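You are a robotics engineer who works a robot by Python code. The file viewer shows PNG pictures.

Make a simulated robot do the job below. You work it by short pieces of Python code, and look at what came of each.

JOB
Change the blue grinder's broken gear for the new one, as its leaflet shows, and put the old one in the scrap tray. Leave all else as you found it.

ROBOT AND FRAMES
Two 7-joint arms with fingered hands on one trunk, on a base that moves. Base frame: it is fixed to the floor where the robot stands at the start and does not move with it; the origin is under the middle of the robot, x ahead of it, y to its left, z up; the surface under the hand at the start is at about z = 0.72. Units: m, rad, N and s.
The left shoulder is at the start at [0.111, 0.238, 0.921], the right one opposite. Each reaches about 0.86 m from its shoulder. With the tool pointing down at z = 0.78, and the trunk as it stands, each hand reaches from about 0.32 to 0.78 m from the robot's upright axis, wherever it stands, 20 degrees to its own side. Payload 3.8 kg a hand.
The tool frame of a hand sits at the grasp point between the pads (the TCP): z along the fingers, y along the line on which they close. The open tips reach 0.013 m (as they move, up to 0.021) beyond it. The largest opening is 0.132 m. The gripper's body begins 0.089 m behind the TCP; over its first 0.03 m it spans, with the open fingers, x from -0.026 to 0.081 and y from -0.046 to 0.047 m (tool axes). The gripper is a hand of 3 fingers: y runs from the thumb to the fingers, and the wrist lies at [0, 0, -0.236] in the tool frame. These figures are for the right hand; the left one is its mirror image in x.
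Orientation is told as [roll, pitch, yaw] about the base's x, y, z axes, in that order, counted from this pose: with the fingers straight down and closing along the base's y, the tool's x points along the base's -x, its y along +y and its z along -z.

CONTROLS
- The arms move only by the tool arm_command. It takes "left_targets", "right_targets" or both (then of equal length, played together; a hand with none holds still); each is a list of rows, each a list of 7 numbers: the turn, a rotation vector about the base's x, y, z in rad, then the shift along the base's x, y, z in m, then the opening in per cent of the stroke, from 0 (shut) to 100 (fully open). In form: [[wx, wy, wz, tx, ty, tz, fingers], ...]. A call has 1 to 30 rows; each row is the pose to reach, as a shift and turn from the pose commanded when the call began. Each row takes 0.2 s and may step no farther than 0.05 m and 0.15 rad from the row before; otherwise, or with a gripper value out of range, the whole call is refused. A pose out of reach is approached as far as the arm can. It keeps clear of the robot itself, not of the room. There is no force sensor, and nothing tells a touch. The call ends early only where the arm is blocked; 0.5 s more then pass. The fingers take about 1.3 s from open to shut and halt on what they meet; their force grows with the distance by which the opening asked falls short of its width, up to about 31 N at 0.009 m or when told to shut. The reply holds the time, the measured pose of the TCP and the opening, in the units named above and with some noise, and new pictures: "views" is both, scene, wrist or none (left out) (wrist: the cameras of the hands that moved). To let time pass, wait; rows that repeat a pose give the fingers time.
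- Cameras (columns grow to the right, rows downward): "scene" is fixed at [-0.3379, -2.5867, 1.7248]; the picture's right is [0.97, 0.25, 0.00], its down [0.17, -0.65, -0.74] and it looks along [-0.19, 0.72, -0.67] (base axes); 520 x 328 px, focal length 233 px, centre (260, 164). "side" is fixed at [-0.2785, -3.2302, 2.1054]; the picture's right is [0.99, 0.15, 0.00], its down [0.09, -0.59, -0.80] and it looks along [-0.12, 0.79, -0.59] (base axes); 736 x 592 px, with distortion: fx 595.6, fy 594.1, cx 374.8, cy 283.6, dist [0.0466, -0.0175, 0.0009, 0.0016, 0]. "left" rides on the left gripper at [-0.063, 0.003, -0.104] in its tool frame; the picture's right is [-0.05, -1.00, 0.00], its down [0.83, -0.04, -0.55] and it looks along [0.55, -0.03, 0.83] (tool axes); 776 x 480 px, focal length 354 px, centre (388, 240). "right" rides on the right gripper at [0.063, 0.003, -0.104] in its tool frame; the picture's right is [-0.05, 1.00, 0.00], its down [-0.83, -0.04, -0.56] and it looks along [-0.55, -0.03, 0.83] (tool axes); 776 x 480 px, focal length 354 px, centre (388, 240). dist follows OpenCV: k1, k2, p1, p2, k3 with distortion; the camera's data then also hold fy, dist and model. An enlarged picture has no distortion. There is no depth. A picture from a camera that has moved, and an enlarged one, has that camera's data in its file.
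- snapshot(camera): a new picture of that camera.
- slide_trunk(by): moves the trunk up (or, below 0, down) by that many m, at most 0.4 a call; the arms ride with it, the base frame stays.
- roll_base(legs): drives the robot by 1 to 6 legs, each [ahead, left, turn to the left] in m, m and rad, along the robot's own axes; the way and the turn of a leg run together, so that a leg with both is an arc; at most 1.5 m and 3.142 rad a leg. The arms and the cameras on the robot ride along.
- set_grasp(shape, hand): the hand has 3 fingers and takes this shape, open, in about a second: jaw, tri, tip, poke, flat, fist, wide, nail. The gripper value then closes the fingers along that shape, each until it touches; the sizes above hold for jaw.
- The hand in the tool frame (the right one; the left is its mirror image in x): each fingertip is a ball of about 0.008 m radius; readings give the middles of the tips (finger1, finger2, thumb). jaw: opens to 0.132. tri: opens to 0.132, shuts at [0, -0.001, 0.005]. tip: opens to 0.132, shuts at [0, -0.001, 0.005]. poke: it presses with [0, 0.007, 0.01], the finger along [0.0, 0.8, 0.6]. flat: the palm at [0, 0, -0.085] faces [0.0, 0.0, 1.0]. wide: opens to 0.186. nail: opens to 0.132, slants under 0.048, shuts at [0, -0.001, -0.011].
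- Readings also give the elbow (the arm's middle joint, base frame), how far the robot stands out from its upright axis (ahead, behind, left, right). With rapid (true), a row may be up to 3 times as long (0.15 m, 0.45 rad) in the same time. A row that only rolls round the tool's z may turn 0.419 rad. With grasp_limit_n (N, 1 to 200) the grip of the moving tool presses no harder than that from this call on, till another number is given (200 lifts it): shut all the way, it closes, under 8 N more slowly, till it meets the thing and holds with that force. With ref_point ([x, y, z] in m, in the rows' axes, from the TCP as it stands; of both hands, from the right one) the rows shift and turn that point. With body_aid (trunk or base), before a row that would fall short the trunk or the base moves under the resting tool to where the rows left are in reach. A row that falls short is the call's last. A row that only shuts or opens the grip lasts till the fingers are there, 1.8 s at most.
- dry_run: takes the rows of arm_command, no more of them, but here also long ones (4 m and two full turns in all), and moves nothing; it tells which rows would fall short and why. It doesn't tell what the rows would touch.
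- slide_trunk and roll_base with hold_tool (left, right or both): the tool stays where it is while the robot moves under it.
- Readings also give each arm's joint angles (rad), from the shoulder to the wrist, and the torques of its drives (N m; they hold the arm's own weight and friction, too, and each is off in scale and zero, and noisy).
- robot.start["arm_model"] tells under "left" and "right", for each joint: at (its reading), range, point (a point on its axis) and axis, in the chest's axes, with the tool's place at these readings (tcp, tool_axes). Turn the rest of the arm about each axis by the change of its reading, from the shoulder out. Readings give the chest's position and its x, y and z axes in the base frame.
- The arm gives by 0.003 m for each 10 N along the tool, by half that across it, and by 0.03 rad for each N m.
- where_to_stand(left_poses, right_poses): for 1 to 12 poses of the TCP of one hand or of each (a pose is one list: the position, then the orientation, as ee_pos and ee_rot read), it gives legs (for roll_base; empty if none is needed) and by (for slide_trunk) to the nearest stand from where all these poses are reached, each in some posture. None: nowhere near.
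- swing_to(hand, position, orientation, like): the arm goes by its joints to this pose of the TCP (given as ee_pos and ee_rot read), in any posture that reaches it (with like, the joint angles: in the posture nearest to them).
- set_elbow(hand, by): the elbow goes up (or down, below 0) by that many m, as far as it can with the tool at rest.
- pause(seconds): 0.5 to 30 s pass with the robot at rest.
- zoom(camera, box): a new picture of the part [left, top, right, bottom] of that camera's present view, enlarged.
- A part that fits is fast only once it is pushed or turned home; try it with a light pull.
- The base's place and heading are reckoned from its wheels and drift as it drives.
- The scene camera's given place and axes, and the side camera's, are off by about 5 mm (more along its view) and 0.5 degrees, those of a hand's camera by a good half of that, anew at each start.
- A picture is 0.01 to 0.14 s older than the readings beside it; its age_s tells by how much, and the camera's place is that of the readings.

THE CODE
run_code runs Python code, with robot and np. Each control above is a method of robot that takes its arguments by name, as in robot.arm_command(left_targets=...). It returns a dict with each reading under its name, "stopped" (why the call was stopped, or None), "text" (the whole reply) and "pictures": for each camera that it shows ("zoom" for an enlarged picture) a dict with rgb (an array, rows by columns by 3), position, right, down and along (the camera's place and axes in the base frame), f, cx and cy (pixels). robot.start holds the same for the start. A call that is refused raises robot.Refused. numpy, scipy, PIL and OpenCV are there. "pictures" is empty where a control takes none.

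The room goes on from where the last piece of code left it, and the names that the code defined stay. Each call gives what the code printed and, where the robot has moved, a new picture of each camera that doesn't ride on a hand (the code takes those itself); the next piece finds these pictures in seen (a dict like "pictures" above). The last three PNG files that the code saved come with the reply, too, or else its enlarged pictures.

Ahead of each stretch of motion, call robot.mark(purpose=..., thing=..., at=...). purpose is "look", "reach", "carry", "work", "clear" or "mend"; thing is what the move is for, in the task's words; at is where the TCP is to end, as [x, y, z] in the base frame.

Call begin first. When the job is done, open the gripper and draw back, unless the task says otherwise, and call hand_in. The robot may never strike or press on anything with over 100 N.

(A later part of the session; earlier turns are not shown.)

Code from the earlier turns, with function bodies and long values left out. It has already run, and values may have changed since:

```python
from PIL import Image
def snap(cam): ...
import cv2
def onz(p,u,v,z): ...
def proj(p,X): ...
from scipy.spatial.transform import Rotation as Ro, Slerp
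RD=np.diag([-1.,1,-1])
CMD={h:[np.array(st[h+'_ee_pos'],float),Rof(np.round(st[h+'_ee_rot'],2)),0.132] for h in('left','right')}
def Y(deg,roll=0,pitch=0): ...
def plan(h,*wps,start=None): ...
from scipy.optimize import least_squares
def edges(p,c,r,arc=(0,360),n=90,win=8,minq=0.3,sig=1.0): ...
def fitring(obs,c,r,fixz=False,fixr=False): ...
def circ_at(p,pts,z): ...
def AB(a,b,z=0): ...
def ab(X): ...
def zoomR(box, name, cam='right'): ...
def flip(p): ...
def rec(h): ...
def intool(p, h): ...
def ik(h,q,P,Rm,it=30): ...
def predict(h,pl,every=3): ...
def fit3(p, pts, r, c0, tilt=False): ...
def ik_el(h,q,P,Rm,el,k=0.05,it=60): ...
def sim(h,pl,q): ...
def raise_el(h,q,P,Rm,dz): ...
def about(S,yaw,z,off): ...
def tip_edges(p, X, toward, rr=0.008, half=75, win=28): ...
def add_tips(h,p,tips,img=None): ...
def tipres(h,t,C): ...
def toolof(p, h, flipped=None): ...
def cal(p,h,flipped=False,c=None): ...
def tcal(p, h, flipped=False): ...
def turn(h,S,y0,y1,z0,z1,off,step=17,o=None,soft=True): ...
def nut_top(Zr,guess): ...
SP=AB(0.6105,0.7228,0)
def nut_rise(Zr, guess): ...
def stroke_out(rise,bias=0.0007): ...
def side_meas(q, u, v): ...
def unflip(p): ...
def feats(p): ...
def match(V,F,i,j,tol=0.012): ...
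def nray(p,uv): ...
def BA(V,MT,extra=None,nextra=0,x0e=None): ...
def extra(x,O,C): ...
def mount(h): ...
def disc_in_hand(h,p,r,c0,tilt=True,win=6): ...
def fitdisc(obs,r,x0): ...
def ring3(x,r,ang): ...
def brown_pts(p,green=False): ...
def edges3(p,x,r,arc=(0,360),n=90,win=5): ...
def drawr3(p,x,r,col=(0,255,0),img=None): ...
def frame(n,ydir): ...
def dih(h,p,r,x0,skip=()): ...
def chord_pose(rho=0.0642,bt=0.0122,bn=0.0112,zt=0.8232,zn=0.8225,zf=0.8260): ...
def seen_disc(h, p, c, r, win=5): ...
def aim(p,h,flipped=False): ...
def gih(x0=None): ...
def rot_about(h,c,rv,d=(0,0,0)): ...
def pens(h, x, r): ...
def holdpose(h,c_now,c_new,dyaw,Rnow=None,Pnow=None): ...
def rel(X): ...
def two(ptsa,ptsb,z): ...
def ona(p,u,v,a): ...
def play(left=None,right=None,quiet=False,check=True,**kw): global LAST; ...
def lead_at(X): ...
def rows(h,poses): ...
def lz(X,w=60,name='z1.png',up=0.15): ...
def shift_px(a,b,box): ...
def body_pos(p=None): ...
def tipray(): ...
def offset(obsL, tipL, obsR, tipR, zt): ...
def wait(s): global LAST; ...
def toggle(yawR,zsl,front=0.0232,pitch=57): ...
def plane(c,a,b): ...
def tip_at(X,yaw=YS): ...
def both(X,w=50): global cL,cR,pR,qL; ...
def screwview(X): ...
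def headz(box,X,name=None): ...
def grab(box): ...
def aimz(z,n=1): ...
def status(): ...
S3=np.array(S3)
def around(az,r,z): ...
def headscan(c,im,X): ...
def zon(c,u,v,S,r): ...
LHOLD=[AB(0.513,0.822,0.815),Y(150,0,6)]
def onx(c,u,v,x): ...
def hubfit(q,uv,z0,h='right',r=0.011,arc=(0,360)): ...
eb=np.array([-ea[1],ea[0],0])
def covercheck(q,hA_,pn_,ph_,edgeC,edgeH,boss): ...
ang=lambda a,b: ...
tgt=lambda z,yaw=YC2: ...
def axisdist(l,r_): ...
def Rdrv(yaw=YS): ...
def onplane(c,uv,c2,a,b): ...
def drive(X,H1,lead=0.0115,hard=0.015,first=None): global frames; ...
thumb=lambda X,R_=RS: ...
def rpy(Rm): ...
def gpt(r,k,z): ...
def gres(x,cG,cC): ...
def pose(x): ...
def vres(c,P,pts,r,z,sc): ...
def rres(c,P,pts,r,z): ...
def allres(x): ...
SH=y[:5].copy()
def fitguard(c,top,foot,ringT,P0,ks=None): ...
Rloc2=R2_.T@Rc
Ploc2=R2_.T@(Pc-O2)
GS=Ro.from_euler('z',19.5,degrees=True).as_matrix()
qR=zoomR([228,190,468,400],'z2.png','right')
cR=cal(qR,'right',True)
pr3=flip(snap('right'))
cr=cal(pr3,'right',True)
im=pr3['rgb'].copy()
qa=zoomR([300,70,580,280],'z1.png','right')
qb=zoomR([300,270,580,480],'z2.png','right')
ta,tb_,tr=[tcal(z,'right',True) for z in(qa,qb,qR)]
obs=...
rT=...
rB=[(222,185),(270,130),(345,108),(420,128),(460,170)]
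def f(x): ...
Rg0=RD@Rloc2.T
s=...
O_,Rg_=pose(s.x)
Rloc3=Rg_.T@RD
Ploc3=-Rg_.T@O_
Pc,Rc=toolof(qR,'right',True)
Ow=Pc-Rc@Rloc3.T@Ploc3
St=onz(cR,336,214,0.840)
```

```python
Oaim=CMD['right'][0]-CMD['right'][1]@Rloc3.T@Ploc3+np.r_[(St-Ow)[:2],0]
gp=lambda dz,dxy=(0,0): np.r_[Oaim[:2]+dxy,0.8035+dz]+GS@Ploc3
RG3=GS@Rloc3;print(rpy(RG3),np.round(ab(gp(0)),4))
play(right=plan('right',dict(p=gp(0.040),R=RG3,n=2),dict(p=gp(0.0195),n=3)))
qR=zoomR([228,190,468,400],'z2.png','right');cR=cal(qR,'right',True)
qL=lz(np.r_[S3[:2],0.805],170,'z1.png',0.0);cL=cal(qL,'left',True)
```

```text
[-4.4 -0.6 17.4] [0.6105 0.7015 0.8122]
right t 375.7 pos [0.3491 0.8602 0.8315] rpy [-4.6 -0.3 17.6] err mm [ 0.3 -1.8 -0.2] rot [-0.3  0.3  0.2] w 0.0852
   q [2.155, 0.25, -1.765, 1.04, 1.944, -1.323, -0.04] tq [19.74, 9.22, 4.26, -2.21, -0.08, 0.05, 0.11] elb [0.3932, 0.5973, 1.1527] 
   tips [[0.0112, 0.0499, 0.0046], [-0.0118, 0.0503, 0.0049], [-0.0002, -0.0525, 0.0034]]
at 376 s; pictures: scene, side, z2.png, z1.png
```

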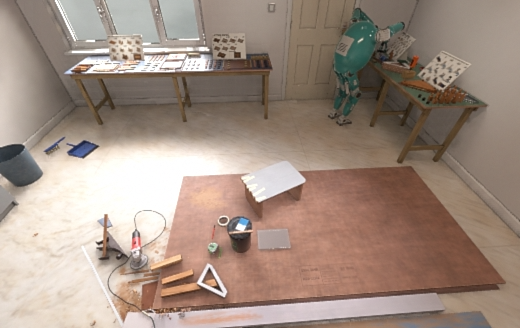

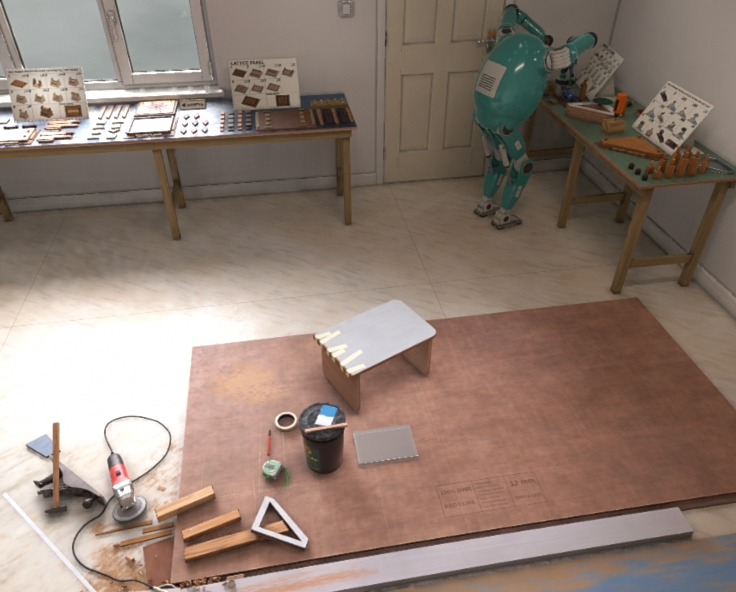

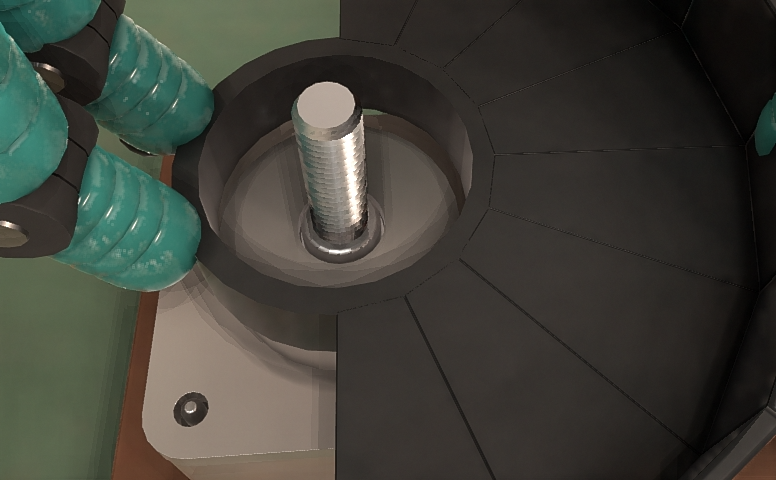

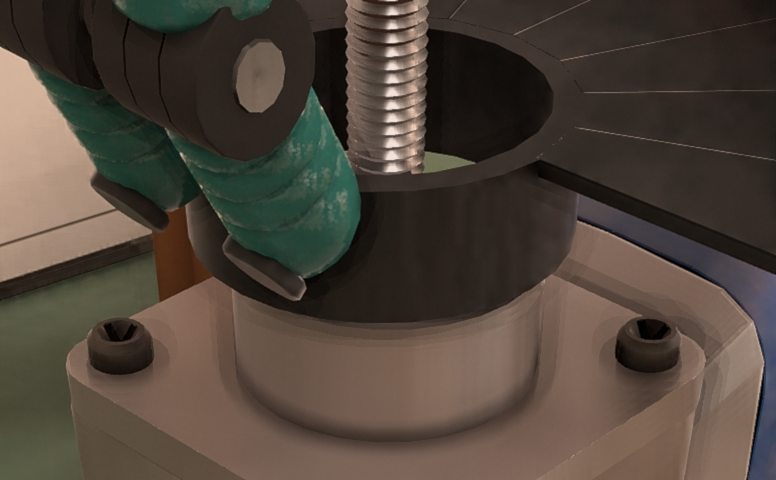

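```python
Pc,Rc=toolof(qR,'right',True);Ob=Pc-Rc@Rloc3.T@(Ploc3+[0,0,0.016])
cb_,rb_=circ_at(cR,[(301,228),(312,252),(342,264),(373,252),(384,228),(372,203)],0.8035);St=onz(cR,326,104,0.840)
print('collar bottom',rel(Ob),'boss hole',rel(cb_),rb_,'spindle top',rel(St))
dR=(cb_+St)/2-Ob;print(np.round(dR*1000,1))
lat=np.array(cL['right']).copy();lat[2]=0;lat/=np.linalg.norm(lat);print(lat,'right view says lateral',dR@lat*1000)
```

```text
collar bottom [  1.6  -0.5 805.6] boss hole [ -1.2  -0.2 803.5] 0.0070366935615886455 spindle top [ -0.3   0.  840. ]
[-2.4 -0.4 16.1]
[-0.4556 -0.8902  0.    ] right view says lateral 1.4477510050879059
at 376 s; pictures: none, as the robot has not moved
```

```python
dxy=np.array([-0.0017,-0.0002])
robot.mark(purpose='work',thing='press the guard onto the boss',at=list(gp(0,dxy)))
play(right=plan('right',dict(p=gp(0.0185,dxy),n=1),dict(p=gp(0.010,dxy),n=3)))
qR=zoomR([228,190,468,400],'z2.png','right');cR=cal(qR,'right',True)
qL=lz(np.r_[S3[:2],0.80],170,'z1.png',0.0);cL=cal(qL,'left',True)
```

```text
right t 376.8 pos [0.3466 0.8607 0.8224] rpy [-4.6 -0.4 17.6] err mm [-0.5 -1.1  0.2] rot [-0.3  0.1  0.3] w 0.0852
   q [2.142, 0.241, -1.766, 1.037, 1.934, -1.312, -0.037] tq [18.69, 9.04, 3.47, -2.28, -0.05, -0.05, 0.17] elb [0.3902, 0.5977, 1.146] 
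   tips [[0.0112, 0.0499, 0.0046], [-0.0118, 0.0503, 0.0049], [-0.0002, -0.0525, 0.0034]]
at 377 s; pictures: scene, side, z2.png, z1.png
```

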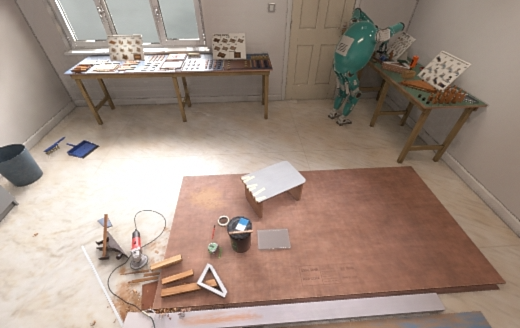

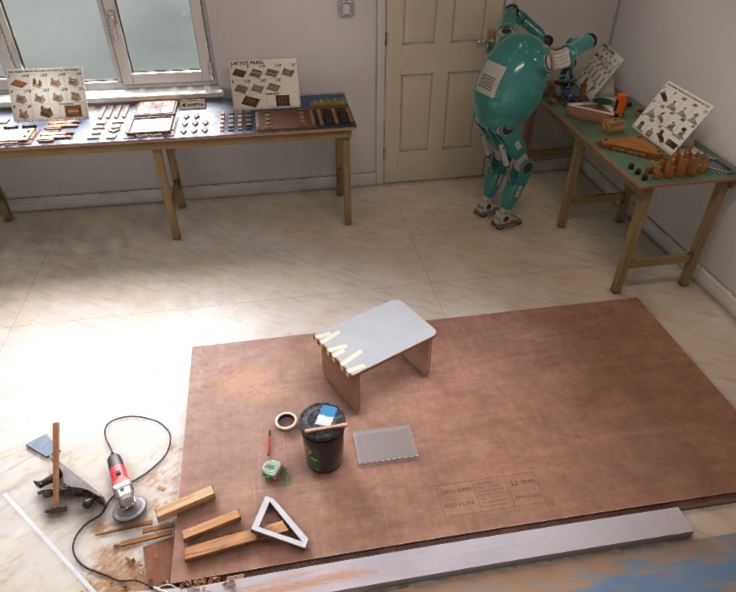

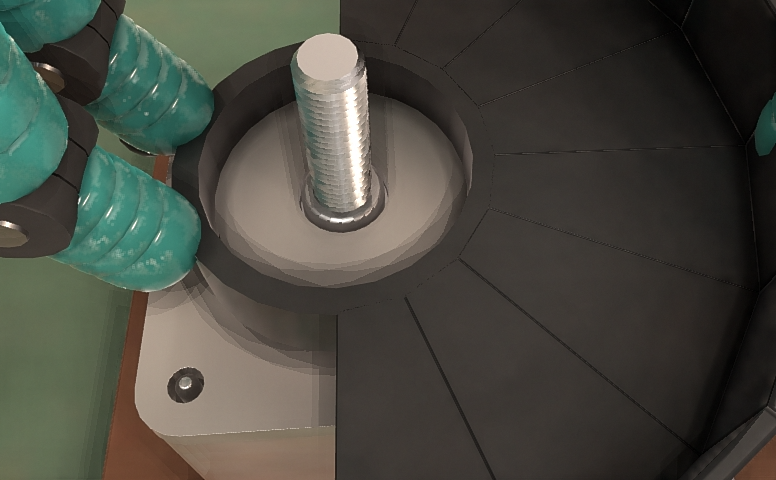

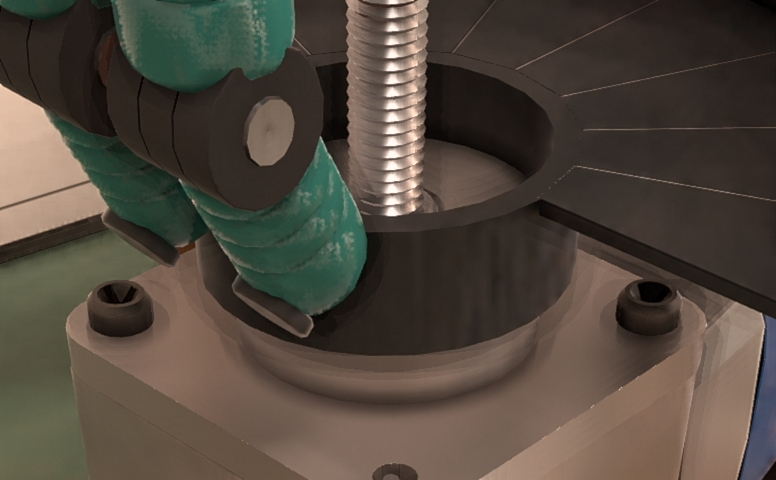

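```python
play(right=plan('right',dict(p=gp(0.002,dxy),n=2),dict(p=gp(-0.005,dxy),n=3)))
qR=zoomR([228,190,468,400],'z2.png','right');cR=cal(qR,'right',True)
qL=lz(np.r_[S3[:2],0.80],170,'z1.png',0.0);cL=cal(qL,'left',True)
```

```text
right t 378.0 pos [0.3474 0.861  0.8128] rpy [-4.2 -0.4 17.5] err mm [ 0.3 -0.8  5.6] rot [0.  0.3 0.1] w 0.0848
   q [2.121, 0.232, -1.768, 1.03, 1.916, -1.299, -0.035] tq [13.03, 7.4, 1.07, -1.54, -0.16, 0.31, 0.07] elb [0.3888, 0.5966, 1.1406] 
   tips [[0.0125, 0.0485, 0.0055], [-0.0118, 0.0503, 0.0049], [-0.0002, -0.0525, 0.0034]]
at 378 s; pictures: scene, side, z2.png, z1.png
```

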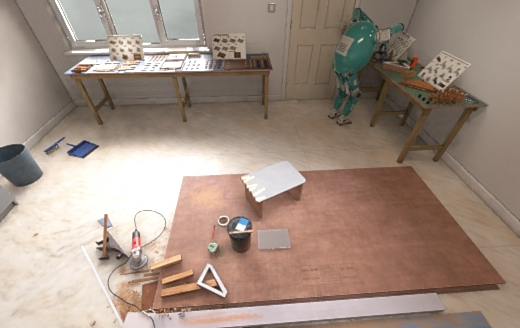

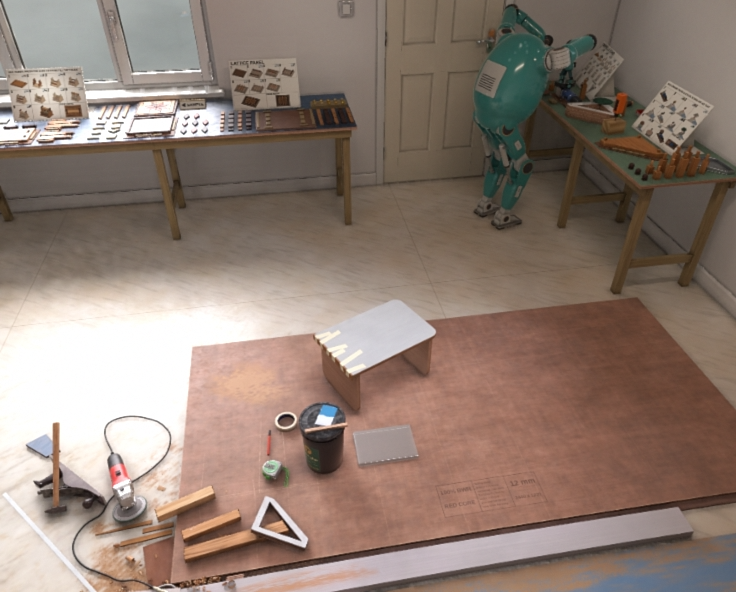

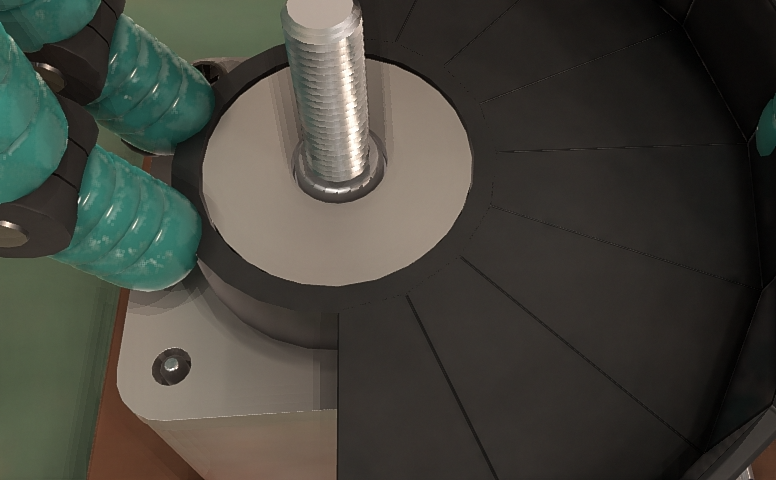

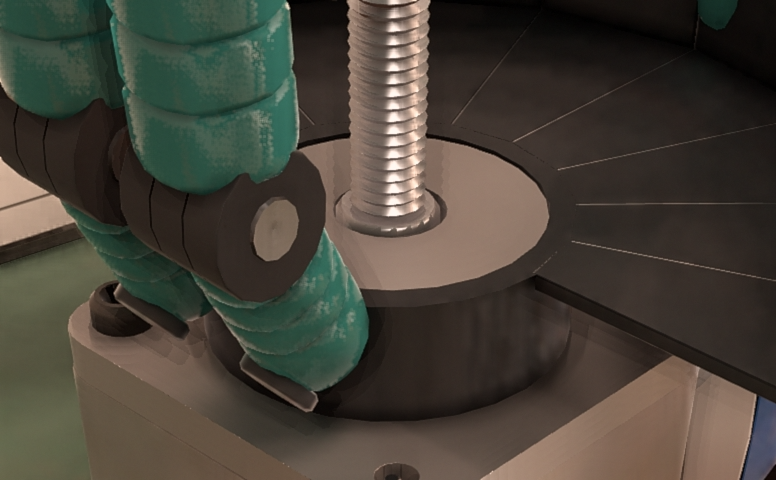

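```python
def flush(name):
    q_=lz(np.r_[S3[:2],0.802],100,name,0.0);return q_
play(right=plan('right',dict(p=gp(-0.009,dxy),n=2)))
f0=flush('z0.png')
robot.mark(purpose='work',thing='light pull on the guard',at=list(gp(0.003,dxy)))
play(right=plan('right',dict(p=gp(0.0,dxy),n=2),dict(p=gp(0.0033,dxy),n=2)))
f1=flush('z1.png')
```

```text
right t 378.9 pos [0.3479 0.8611 0.8112] rpy [-4.2 -0.6 17.5] err mm [ 0.8 -0.7  8. ] rot [0.2 0.1 0.1] w 0.084
   q [2.117, 0.229, -1.768, 1.023, 1.915, -1.3, -0.037] tq [9.4, 5.55, 0.56, -1.15, -0.21, 0.79, 0.2] elb [0.3865, 0.5979, 1.1383] 
   tips [[0.0125, 0.0485, 0.0055], [-0.0121, 0.0498, 0.0057], [0.0004, -0.0548, 0.0046]]
right t 379.8 pos [0.3466 0.8601 0.8127] rpy [-4.2 -0.4 17.5] err mm [-0.5 -1.7 -2.8] rot [0.  0.3 0.1] w 0.0834
   q [2.121, 0.241, -1.761, 1.044, 1.909, -1.299, -0.026] tq [22.26, 9.48, 5.31, -1.67, 0.44, -0.44, 0.21] elb [0.3913, 0.5957, 1.1383] 
   tips [[0.0125, 0.0485, 0.0055], [-0.0121, 0.0498, 0.0057], [-0.0003, -0.0534, 0.0048]]
at 380 s; pictures: scene, side, z0.png, z1.png
```

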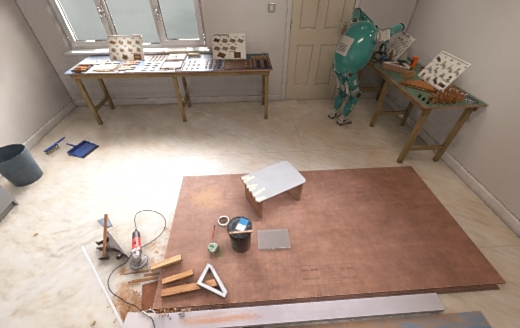

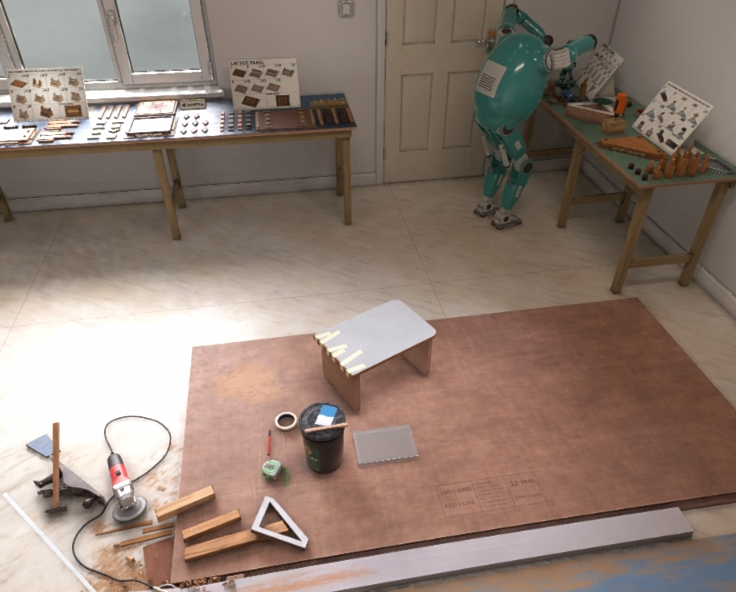

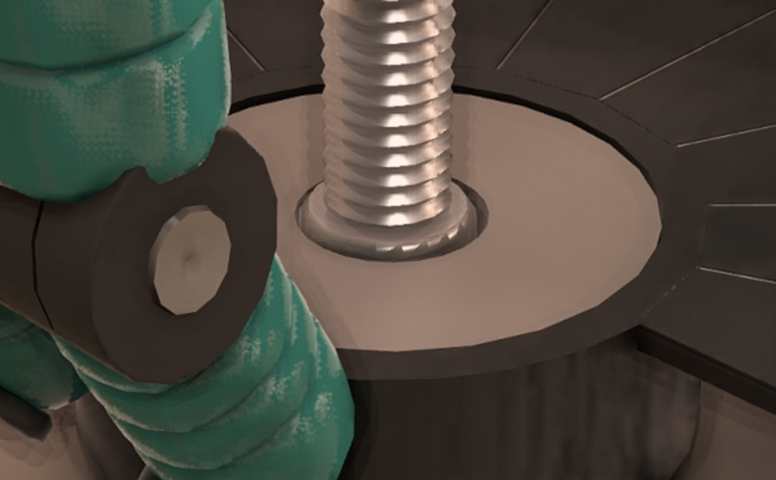

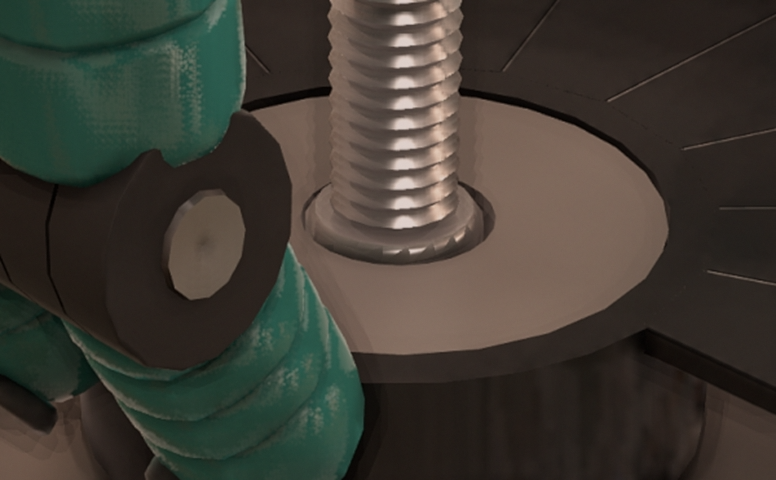

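```python
robot.mark(purpose='clear',thing='guard',at=list(gp(0.06,dxy)))
play(right=plan('right',dict(p=gp(0.0005,dxy),n=1),dict(o=0.108,n=1)),quiet=True)
GC=AB(0.713,0.390,0.803);YGD=64
Rp=plan('right',dict(d=[0,0,0.025],o=0.115,n=2),dict(d=[0.003,-0.008,0.04],n=2),dict(p=AB(0.66,0.54,0.885),R=Y(42),o=0.132,v=0.035),dict(p=GC+[0,0,0.062],R=Y(YGD),v=0.035),dict(p=GC+[0,0,0.04],n=2))
RSP=Y(109,1.2,0);OFFSP=np.array([0.0006,0.0016,0.003])
spp=lambda z,dxy=(0,0): np.r_[(SP-RSP@OFFSP)[:2]+dxy,z]
Lp=[CMD['left']]*5+plan('left',dict(p=AB(0.565,0.77,0.862),R=Y(128,0,2),v=0.02,w=0.08),dict(p=spp(0.866),R=RSP,v=0.016,w=0.08),dict(p=spp(0.859),n=1))
print([axisdist(Lp[min(i,len(Lp)-1)],Rp[min(i,len(Rp)-1)])[0] for i in range(max(len(Lp),len(Rp)))])
robot.mark(purpose='carry',thing='spacer onto the spindle (right hand reaches for the green disc)',at=list(spp(0.819)))
play(left=Lp,right=Rp)
q=zoomR([288,190,488,420],'z1.png','left');c=cal(q,'left',True)
pr=flip(snap('right'));Image.fromarray(pr['rgb']).save('z2.png')
```

```text
[np.float64(0.154), np.float64(0.155), np.float64(0.16), np.float64(0.164), np.float64(0.195), np.float64(0.211), np.float64(0.228), np.float64(0.245), np.float64(0.263), np.float64(0.281), np.float64(0.3), np.float64(0.32), np.float64(0.34), np.float64(0.36), np.float64(0.347), np.float64(0.347)]
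left t 385.0 pos [0.3438 0.8828 0.8584] rpy [  1.    0.  109.1] err mm [ 0.5 -0.5 -0.6] rot [ 0.1 -0.2  0.1] w 0.0231
   q [2.182, 0.894, -1.862, 1.609, -1.237, 1.175, 0.7] tq [21.39, 3.25, 7.86, -0.99, -0.12, -0.03, 0.0] elb [0.0802, 0.957, 1.2046] 
   tips [[-0.012, 0.0186, 0.0045], [0.0129, 0.0176, 0.0054], [-0.0003, -0.0198, 0.0046]]
right t 385.0 pos [0.5468 0.5996 0.8438] rpy [ 0.   0.2 63.9] err mm [-0.4 -1.3  0.8] rot [-0.2  0.1 -0.1] w 0.1302
   q [2.04, 1.232, -1.792, 1.787, 1.756, -1.185, -1.091] tq [13.69, 6.28, 4.91, -2.03, 0.02, 0.09, 0.28] elb [0.5277, 0.3236, 1.186] 
   tips [[0.0122, 0.0737, 0.0051], [-0.0123, 0.074, 0.0051], [0.0006, -0.0753, 0.0033]]
at 385 s; pictures: scene, side, z1.png, z2.png
```

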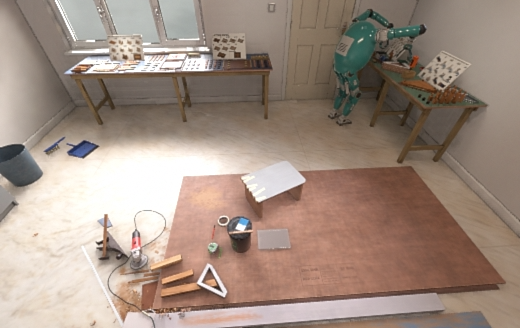

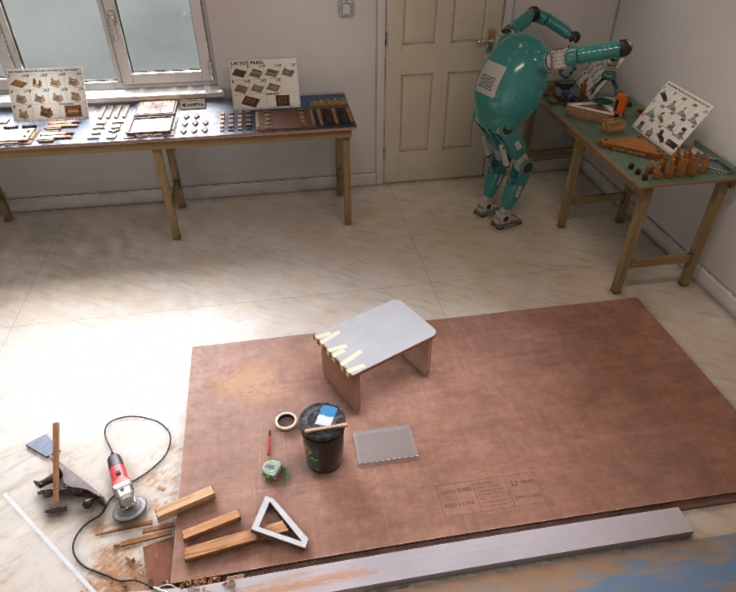

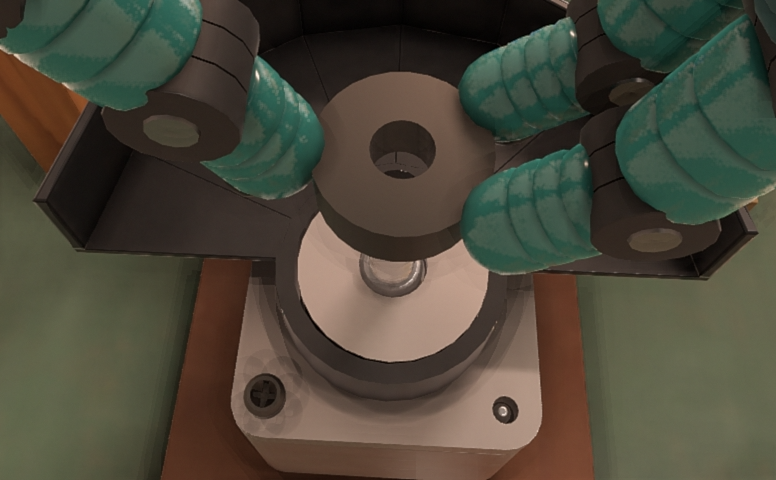

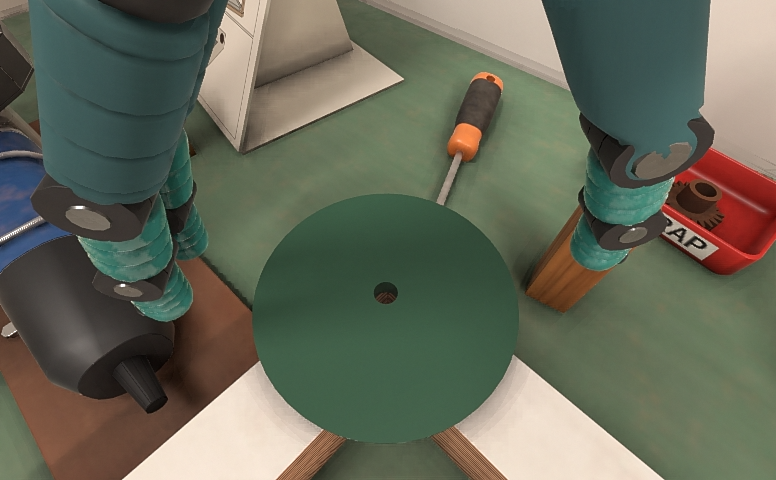

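```python
ct=tcal(q,'left',True)
pts=edges(ct,onz(ct,403,150,-0.0035),0.00537);ch,rh,e=fitring([(ct,pts)],onz(ct,403,150,-0.0035),0.00537,fixr=True);print('hole',np.round(ch,4),e)
cb,e=hubfit(q,(403,155),-0.0035,h='left',r=0.015);print('outer',np.round(cb,4),e)
Pc,Rc=toolof(q,'left',True)
b0=onz(c,393,266,0.8035);pts=edges(c,b0,0.021,arc=(20,200));bc,br_,e=fitring([(c,pts)],b0,0.021,fixz=True);print('boss',rel(bc),br_,e,rel(b0))
Sw=Pc+Rc@np.array([-cb[0],cb[1],-cb[2]+0.012]);print('spacer bottom',rel(Sw),np.round((bc-Sw)*1000,1))
cr=cal(pr,'right',True);g0=onz(cr,386,292,0.803);pts=edges3(cr,np.r_[g0,0,0],0.0577);xg,e=fit3(cr,pts,0.0577,g0,tilt=True);print(np.round(ab(xg[:3]),4),np.degrees(xg[3:]),e)
```

```text
hole [-0.0002  0.0013 -0.003 ] 0.03303232469229617
outer [ 0.0002  0.0013 -0.0022] 0.08890014614664626
boss [ -1.2  -0.3 803.5] 0.021162101696546917 0.04050692018767177 [ -1.2   0.2 803.5]
spacer bottom [ -1.5   1.5 846.1] [  0.8  -1.6 -42.6]
[0.7136 0.3925 0.8039] [ 0.1134 -0.3475] 0.06819839133059835
at 385 s; pictures: none, as the robot has not moved
```

```python
dsp=(bc-Sw)[:2]
RGD=Y(YGD,0.6,0);Pr,Rr=toolof(pr,'right',True)
dg=xg[:3]-(Pr+Rr@np.array([0,0.0003,0]));PGD=CMD['right'][0]+np.r_[dg[:2],0];PGD[2]=0.8058;print(np.round(dg,4))
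play(left=plan('left',dict(p=spp(0.8565,dsp),n=1),dict(p=spp(0.847,dsp),n=3)),right=plan('right',dict(p=PGD+[0,0,0.012],R=RGD,n=2),dict(p=PGD,n=2)))
q=zoomR([318,200,458,340],'z1.png','left');c=cal(q,'left',True)
pr=flip(snap('right'));Image.fromarray(pr['rgb']).save('z2.png')
ct=tcal(pr,'right',True);g0=onz(ct,386,245,-0.002);pts=edges3(ct,np.r_[g0,0,0],0.0577,win=8);xt_,e=fit3(ct,pts,0.0577,g0,tilt=True);print(np.round(xt_[:3],4),np.degrees(xt_[3:]),e)
```

```text
[ 0.0007  0.0016 -0.0392]
left t 386.2 pos [0.3441 0.8817 0.8468] rpy [  1.    0.  109.1] err mm [-0.  -0.  -0.2] rot [ 0.1 -0.2  0.1] w 0.0228
   q [2.169, 0.874, -1.888, 1.599, -1.241, 1.14, 0.7] tq [22.49, 3.43, 8.14, -0.8, -0.06, -0.01, 0.01] elb [0.0823, 0.9543, 1.2048] 
   tips [[-0.012, 0.0185, 0.0051], [0.0129, 0.0176, 0.0054], [-0.0003, -0.0198, 0.0046]]
right t 386.2 pos [0.5484 0.6011 0.8047] rpy [ 0.8  0.2 63.9] err mm [ 0.5 -1.4 -1.1] rot [-0.1  0.3 -0.1] w 0.1302
   q [1.96, 1.19, -1.799, 1.751, 1.719, -1.119, -1.091] tq [15.37, 7.32, 5.5, -0.51, -0.04, 0.02, 0.25] elb [0.5288, 0.3326, 1.1691] 
   tips [[0.0122, 0.0737, 0.0051], [-0.0123, 0.074, 0.0051], [0.0006, -0.0753, 0.0033]]
[-0.0001 -0.0006 -0.0016] [-0.1957  0.6679] 0.0767077549659323
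at 386 s; pictures: scene, side, z1.png, z2.png
```

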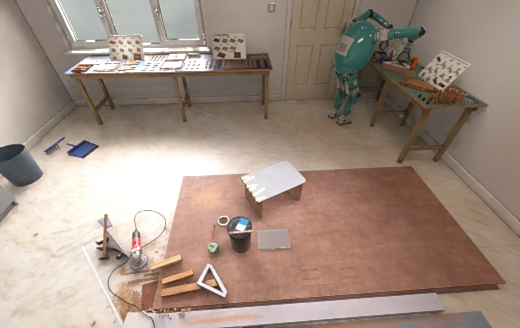

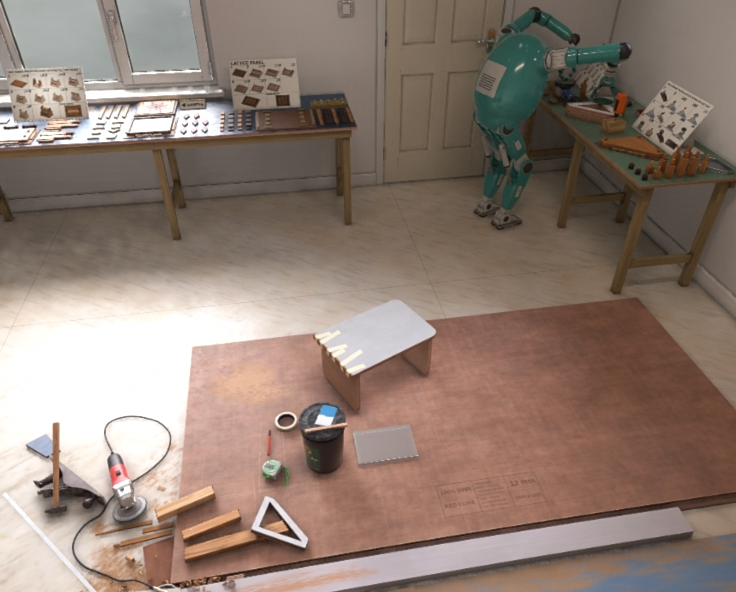

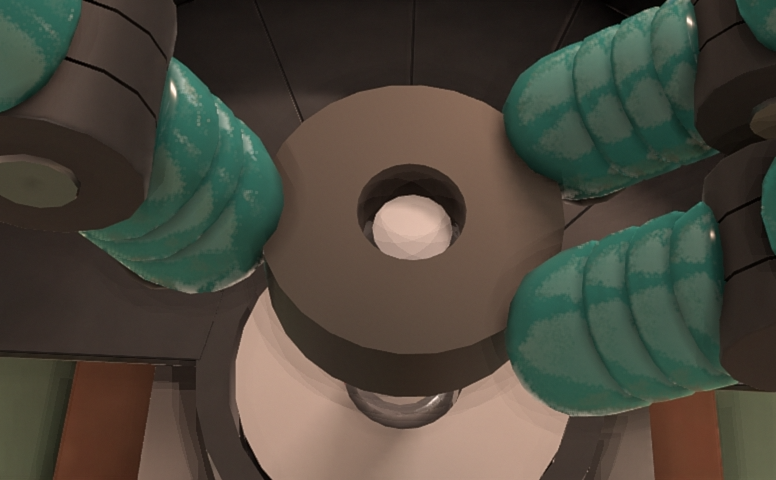

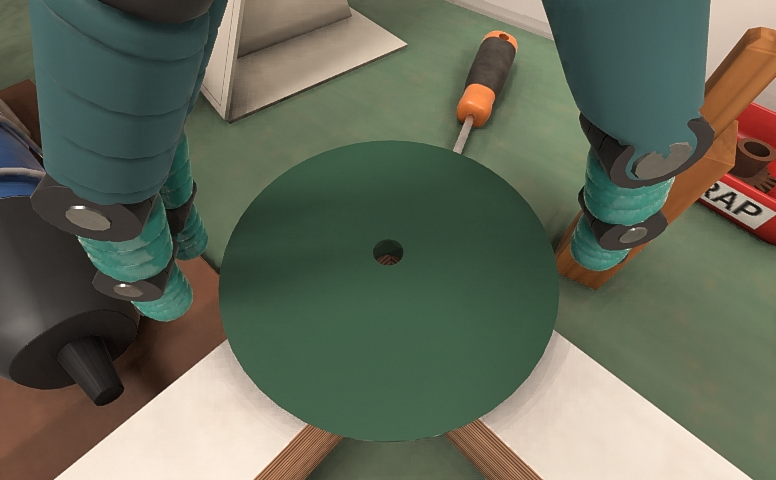

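```python
play(left=plan('left',dict(p=spp(0.8192,dsp),v=0.009)),right=plan('right',dict(d=[0,0,0.0007],n=1)),quiet=True)
robot.mark(purpose='reach',thing='green disc (left hand lets go of the spacer)',at=list(PGD))
play(left=plan('left',dict(o=0.04,n=1),dict(n=2)),right=plan('right',dict(o=0.10,n=1),dict(n=2)),grasp_limit_n=6)
q=zoomR([288,190,488,420],'z1.png','left');c=cal(q,'left',True)
pr=flip(snap('right'));Image.fromarray(pr['rgb']).save('z2.png')
def discfit(pr,h,uv,r,z0=-0.002):
    ct=tcal(pr,h,True);g0=onz(ct,*uv,z0);x=np.r_[g0,0,0]
    for w in(10,4):
        pts=edges3(ct,x,r,win=w);x,e=fit3(ct,pts,r,x[:3],tilt=True)
    print('disc in hand',np.round(x[:3],4),'tilt',np.round(np.degrees(x[3:]),2),round(e,3));return x
xg1=discfit(pr,'right',(388,251),0.0577)
```

```text
left t 389.1 pos [0.345  0.8827 0.8189] rpy [  1.1  -0.1 109.1] err mm [ 0.9  1.  -0.3] rot [ 0.1 -0.   0.1] w 0.0411
   q [2.122, 0.85, -1.901, 1.587, -1.278, 1.098, 0.712] tq [21.33, 2.95, 7.65, -1.25, 0.02, 0.07, -0.01] elb [0.0921, 0.9582, 1.1885] 
   tips [[-0.0117, 0.0282, 0.0049], [0.0124, 0.0285, 0.005], [-0.0006, -0.0303, 0.0035]]
right t 389.1 pos [0.5466 0.602  0.8062] rpy [ 0.7  0.2 63.9] err mm [-1.3 -0.5 -0.3] rot [-0.1  0.2 -0.1] w 0.1123
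   q [1.962, 1.192, -1.798, 1.752, 1.719, -1.122, -1.091] tq [14.61, 6.86, 4.95, -1.01, -0.03, 0.06, 0.22] elb [0.5298, 0.3295, 1.169] 
   tips [[0.0121, 0.0626, 0.0059], [-0.0123, 0.0624, 0.0054], [0.0, -0.0645, 0.0045]]
disc in hand [-0.0007  0.     -0.003 ] tilt [-0.22  0.57] 0.073
at 389 s; pictures: scene, side, z1.png, z2.png
```

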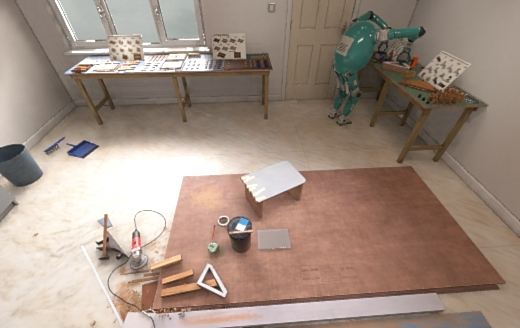

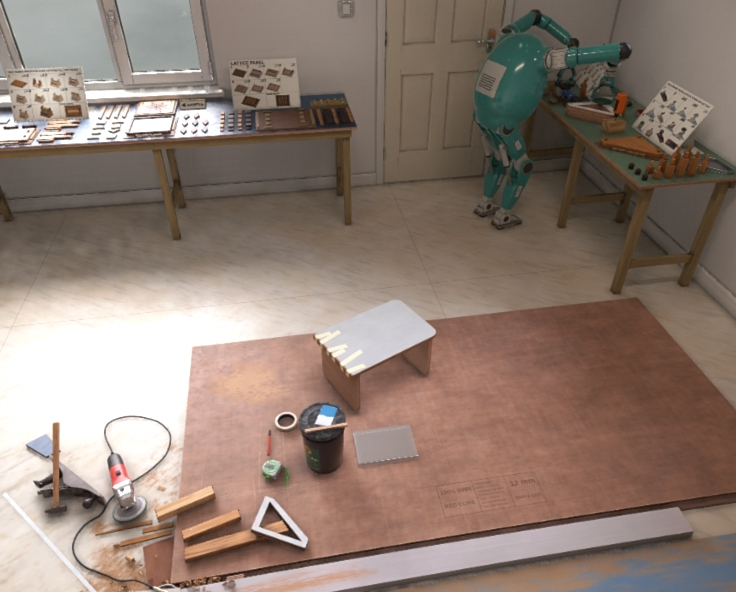

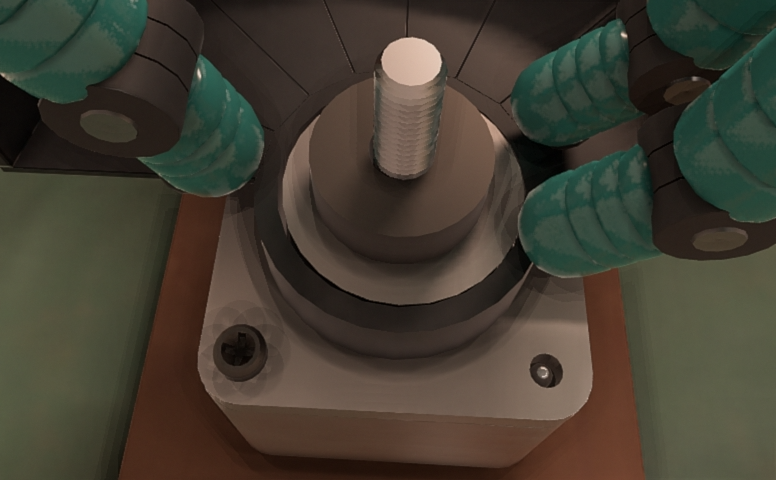

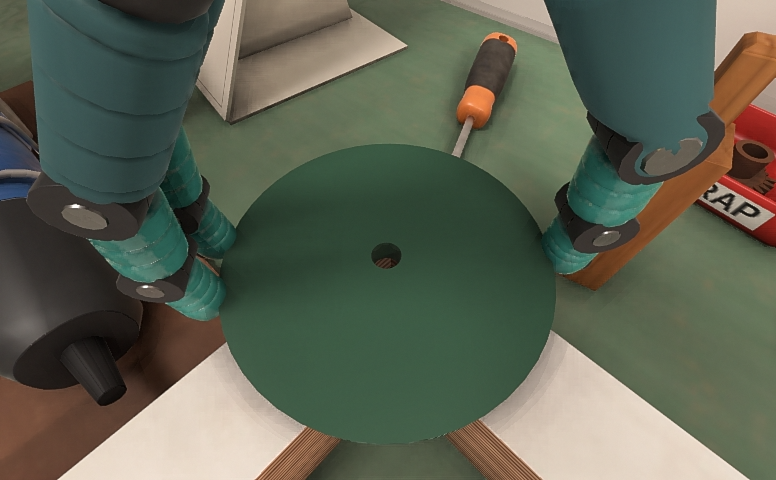

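```python
Lp=plan('left',dict(z=0.866,o=0.05,v=0.018),dict(p=AB(0.57,0.765,0.868),R=Y(126,0,2),o=0.09,v=0.03),dict(p=LHOLD[0],R=LHOLD[1],o=0.132,v=0.028))
Rp=plan('right',dict(d=[0,0,0.005],n=1),dict(d=[0,0,0.015],n=2))
robot.mark(purpose='carry',thing='green disc',at=list(np.r_[S3[:2],0.845]))
play(left=Lp,right=Rp)
pr=flip(snap('right'));Image.fromarray(pr['rgb']).save('z2.png');xg2=discfit(pr,'right',(386,254),0.0577)
pl=flip(snap('left'));Image.fromarray(pl['rgb']).save('z1.png')
```

```text
left t 391.6 pos [0.2189 0.944  0.8166] rpy [  0.    6.1 149.8] err mm [ 1.5 -0.2  1.6] rot [-0.  -0.1 -0.2] w 0.1299
   q [2.15, 1.326, -2.051, 1.976, -1.414, 0.902, 1.328] tq [15.74, 1.19, 7.42, -0.54, 0.16, -0.09, -0.02] elb [-0.0551, 1.0025, 1.2102] 
   tips [[-0.0114, 0.0726, 0.0052], [0.0121, 0.0729, 0.0051], [-0.0005, -0.0741, 0.0039]]
right t 391.6 pos [0.5481 0.6009 0.8267] rpy [ 0.7  0.2 63.9] err mm [ 0.2 -1.6  0.2] rot [-0.1  0.2 -0.1] w 0.1123
   q [2.011, 1.213, -1.805, 1.765, 1.752, -1.15, -1.101] tq [14.87, 6.1, 5.4, -1.3, -0.04, 0.01, 0.31] elb [0.5265, 0.3244, 1.1794] 
   tips [[0.0118, 0.0621, 0.0059], [-0.0123, 0.0624, 0.0054], [0.0, -0.0645, 0.0045]]
disc in hand [-0.0008  0.     -0.0032] tilt [-0.57  0.66] 0.099
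at 392 s; pictures: scene, side, z2.png, z1.png
```

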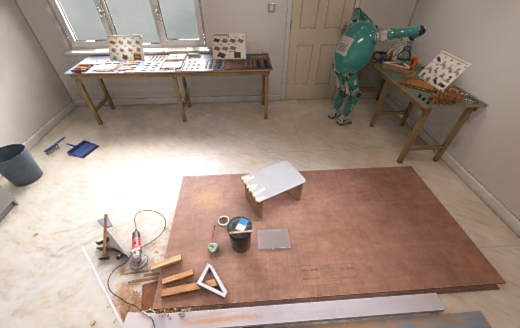

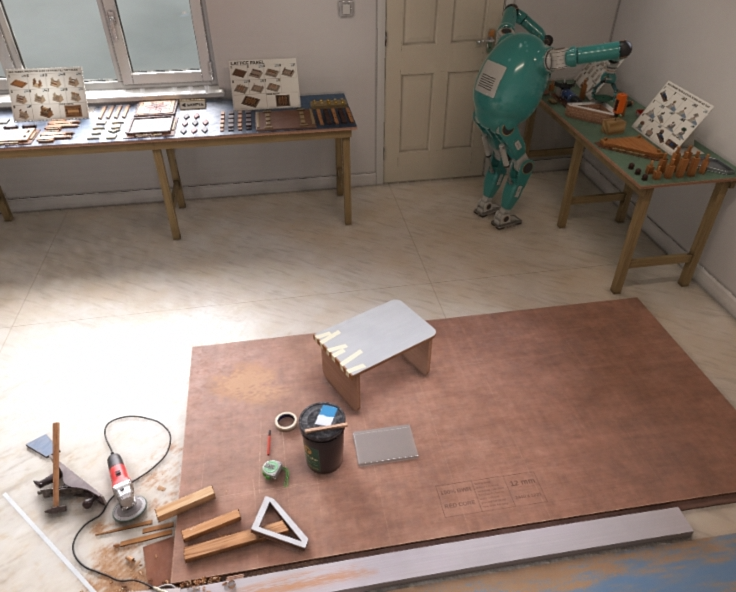

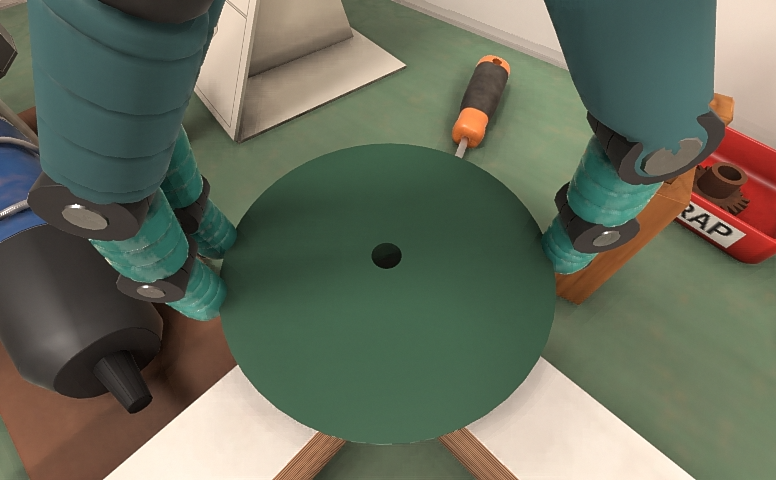

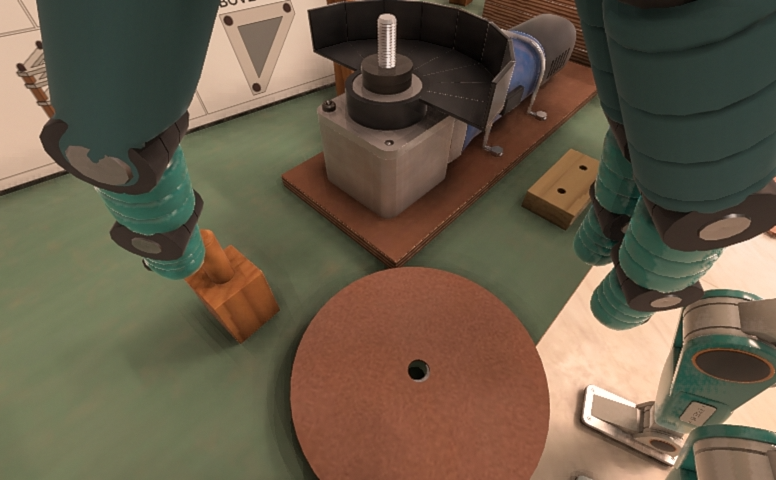

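```python
RD1=Y(19,0.6,0);og=np.array([-xg2[0],xg2[1],-xg2[2]+0.0105])
gdp=lambda z,dxy=(0,0): np.r_[(np.r_[S3[:2],0]-RD1@og)[:2]+dxy+np.array([0.0003,0.0012]),z]
Rp=plan('right',dict(p=AB(0.70,0.42,0.86),R=Y(58,0.6,0),v=0.02),dict(p=AB(0.635,0.58,0.878),R=Y(32,0.6,0),v=0.03,w=0.09),dict(p=gdp(0.872)-0.02*eb,R=Y(21,0.6,0),v=0.028),dict(p=gdp(0.866),R=RD1,n=2),dict(p=gdp(0.858),n=1))
play(right=Rp)
pr=flip(snap('right'));Image.fromarray(pr['rgb']).save('z0.png');xg3=discfit(pr,'right',(386,254),0.0577)
qR=zoomR([346,225,426,290],'z2.png','right');cR=cal(qR,'right',True)
qL=zoomR([186,0,586,120],'z1.png','left');cL=cal(qL,'left',True)
```

```text
right t 395.5 pos [0.3441 0.8825 0.8579] rpy [ 0.6  0.  19.3] err mm [ 0.3 -0.8 -0.1] rot [0.  0.  0.3] w 0.1123
   q [2.162, 0.265, -1.71, 1.035, 1.939, -1.288, -0.079] tq [19.02, 9.87, 4.59, -1.85, 0.11, 0.09, 0.23] elb [0.3886, 0.5918, 1.1632] 
   tips [[0.0118, 0.0621, 0.0059], [-0.0123, 0.0624, 0.0054], [0.0, -0.0645, 0.0045]]
disc in hand [-0.0008 -0.0001 -0.0032] tilt [-0.5   0.57] 0.089
at 395 s; pictures: scene, side, z0.png, z2.png, z1.png
```

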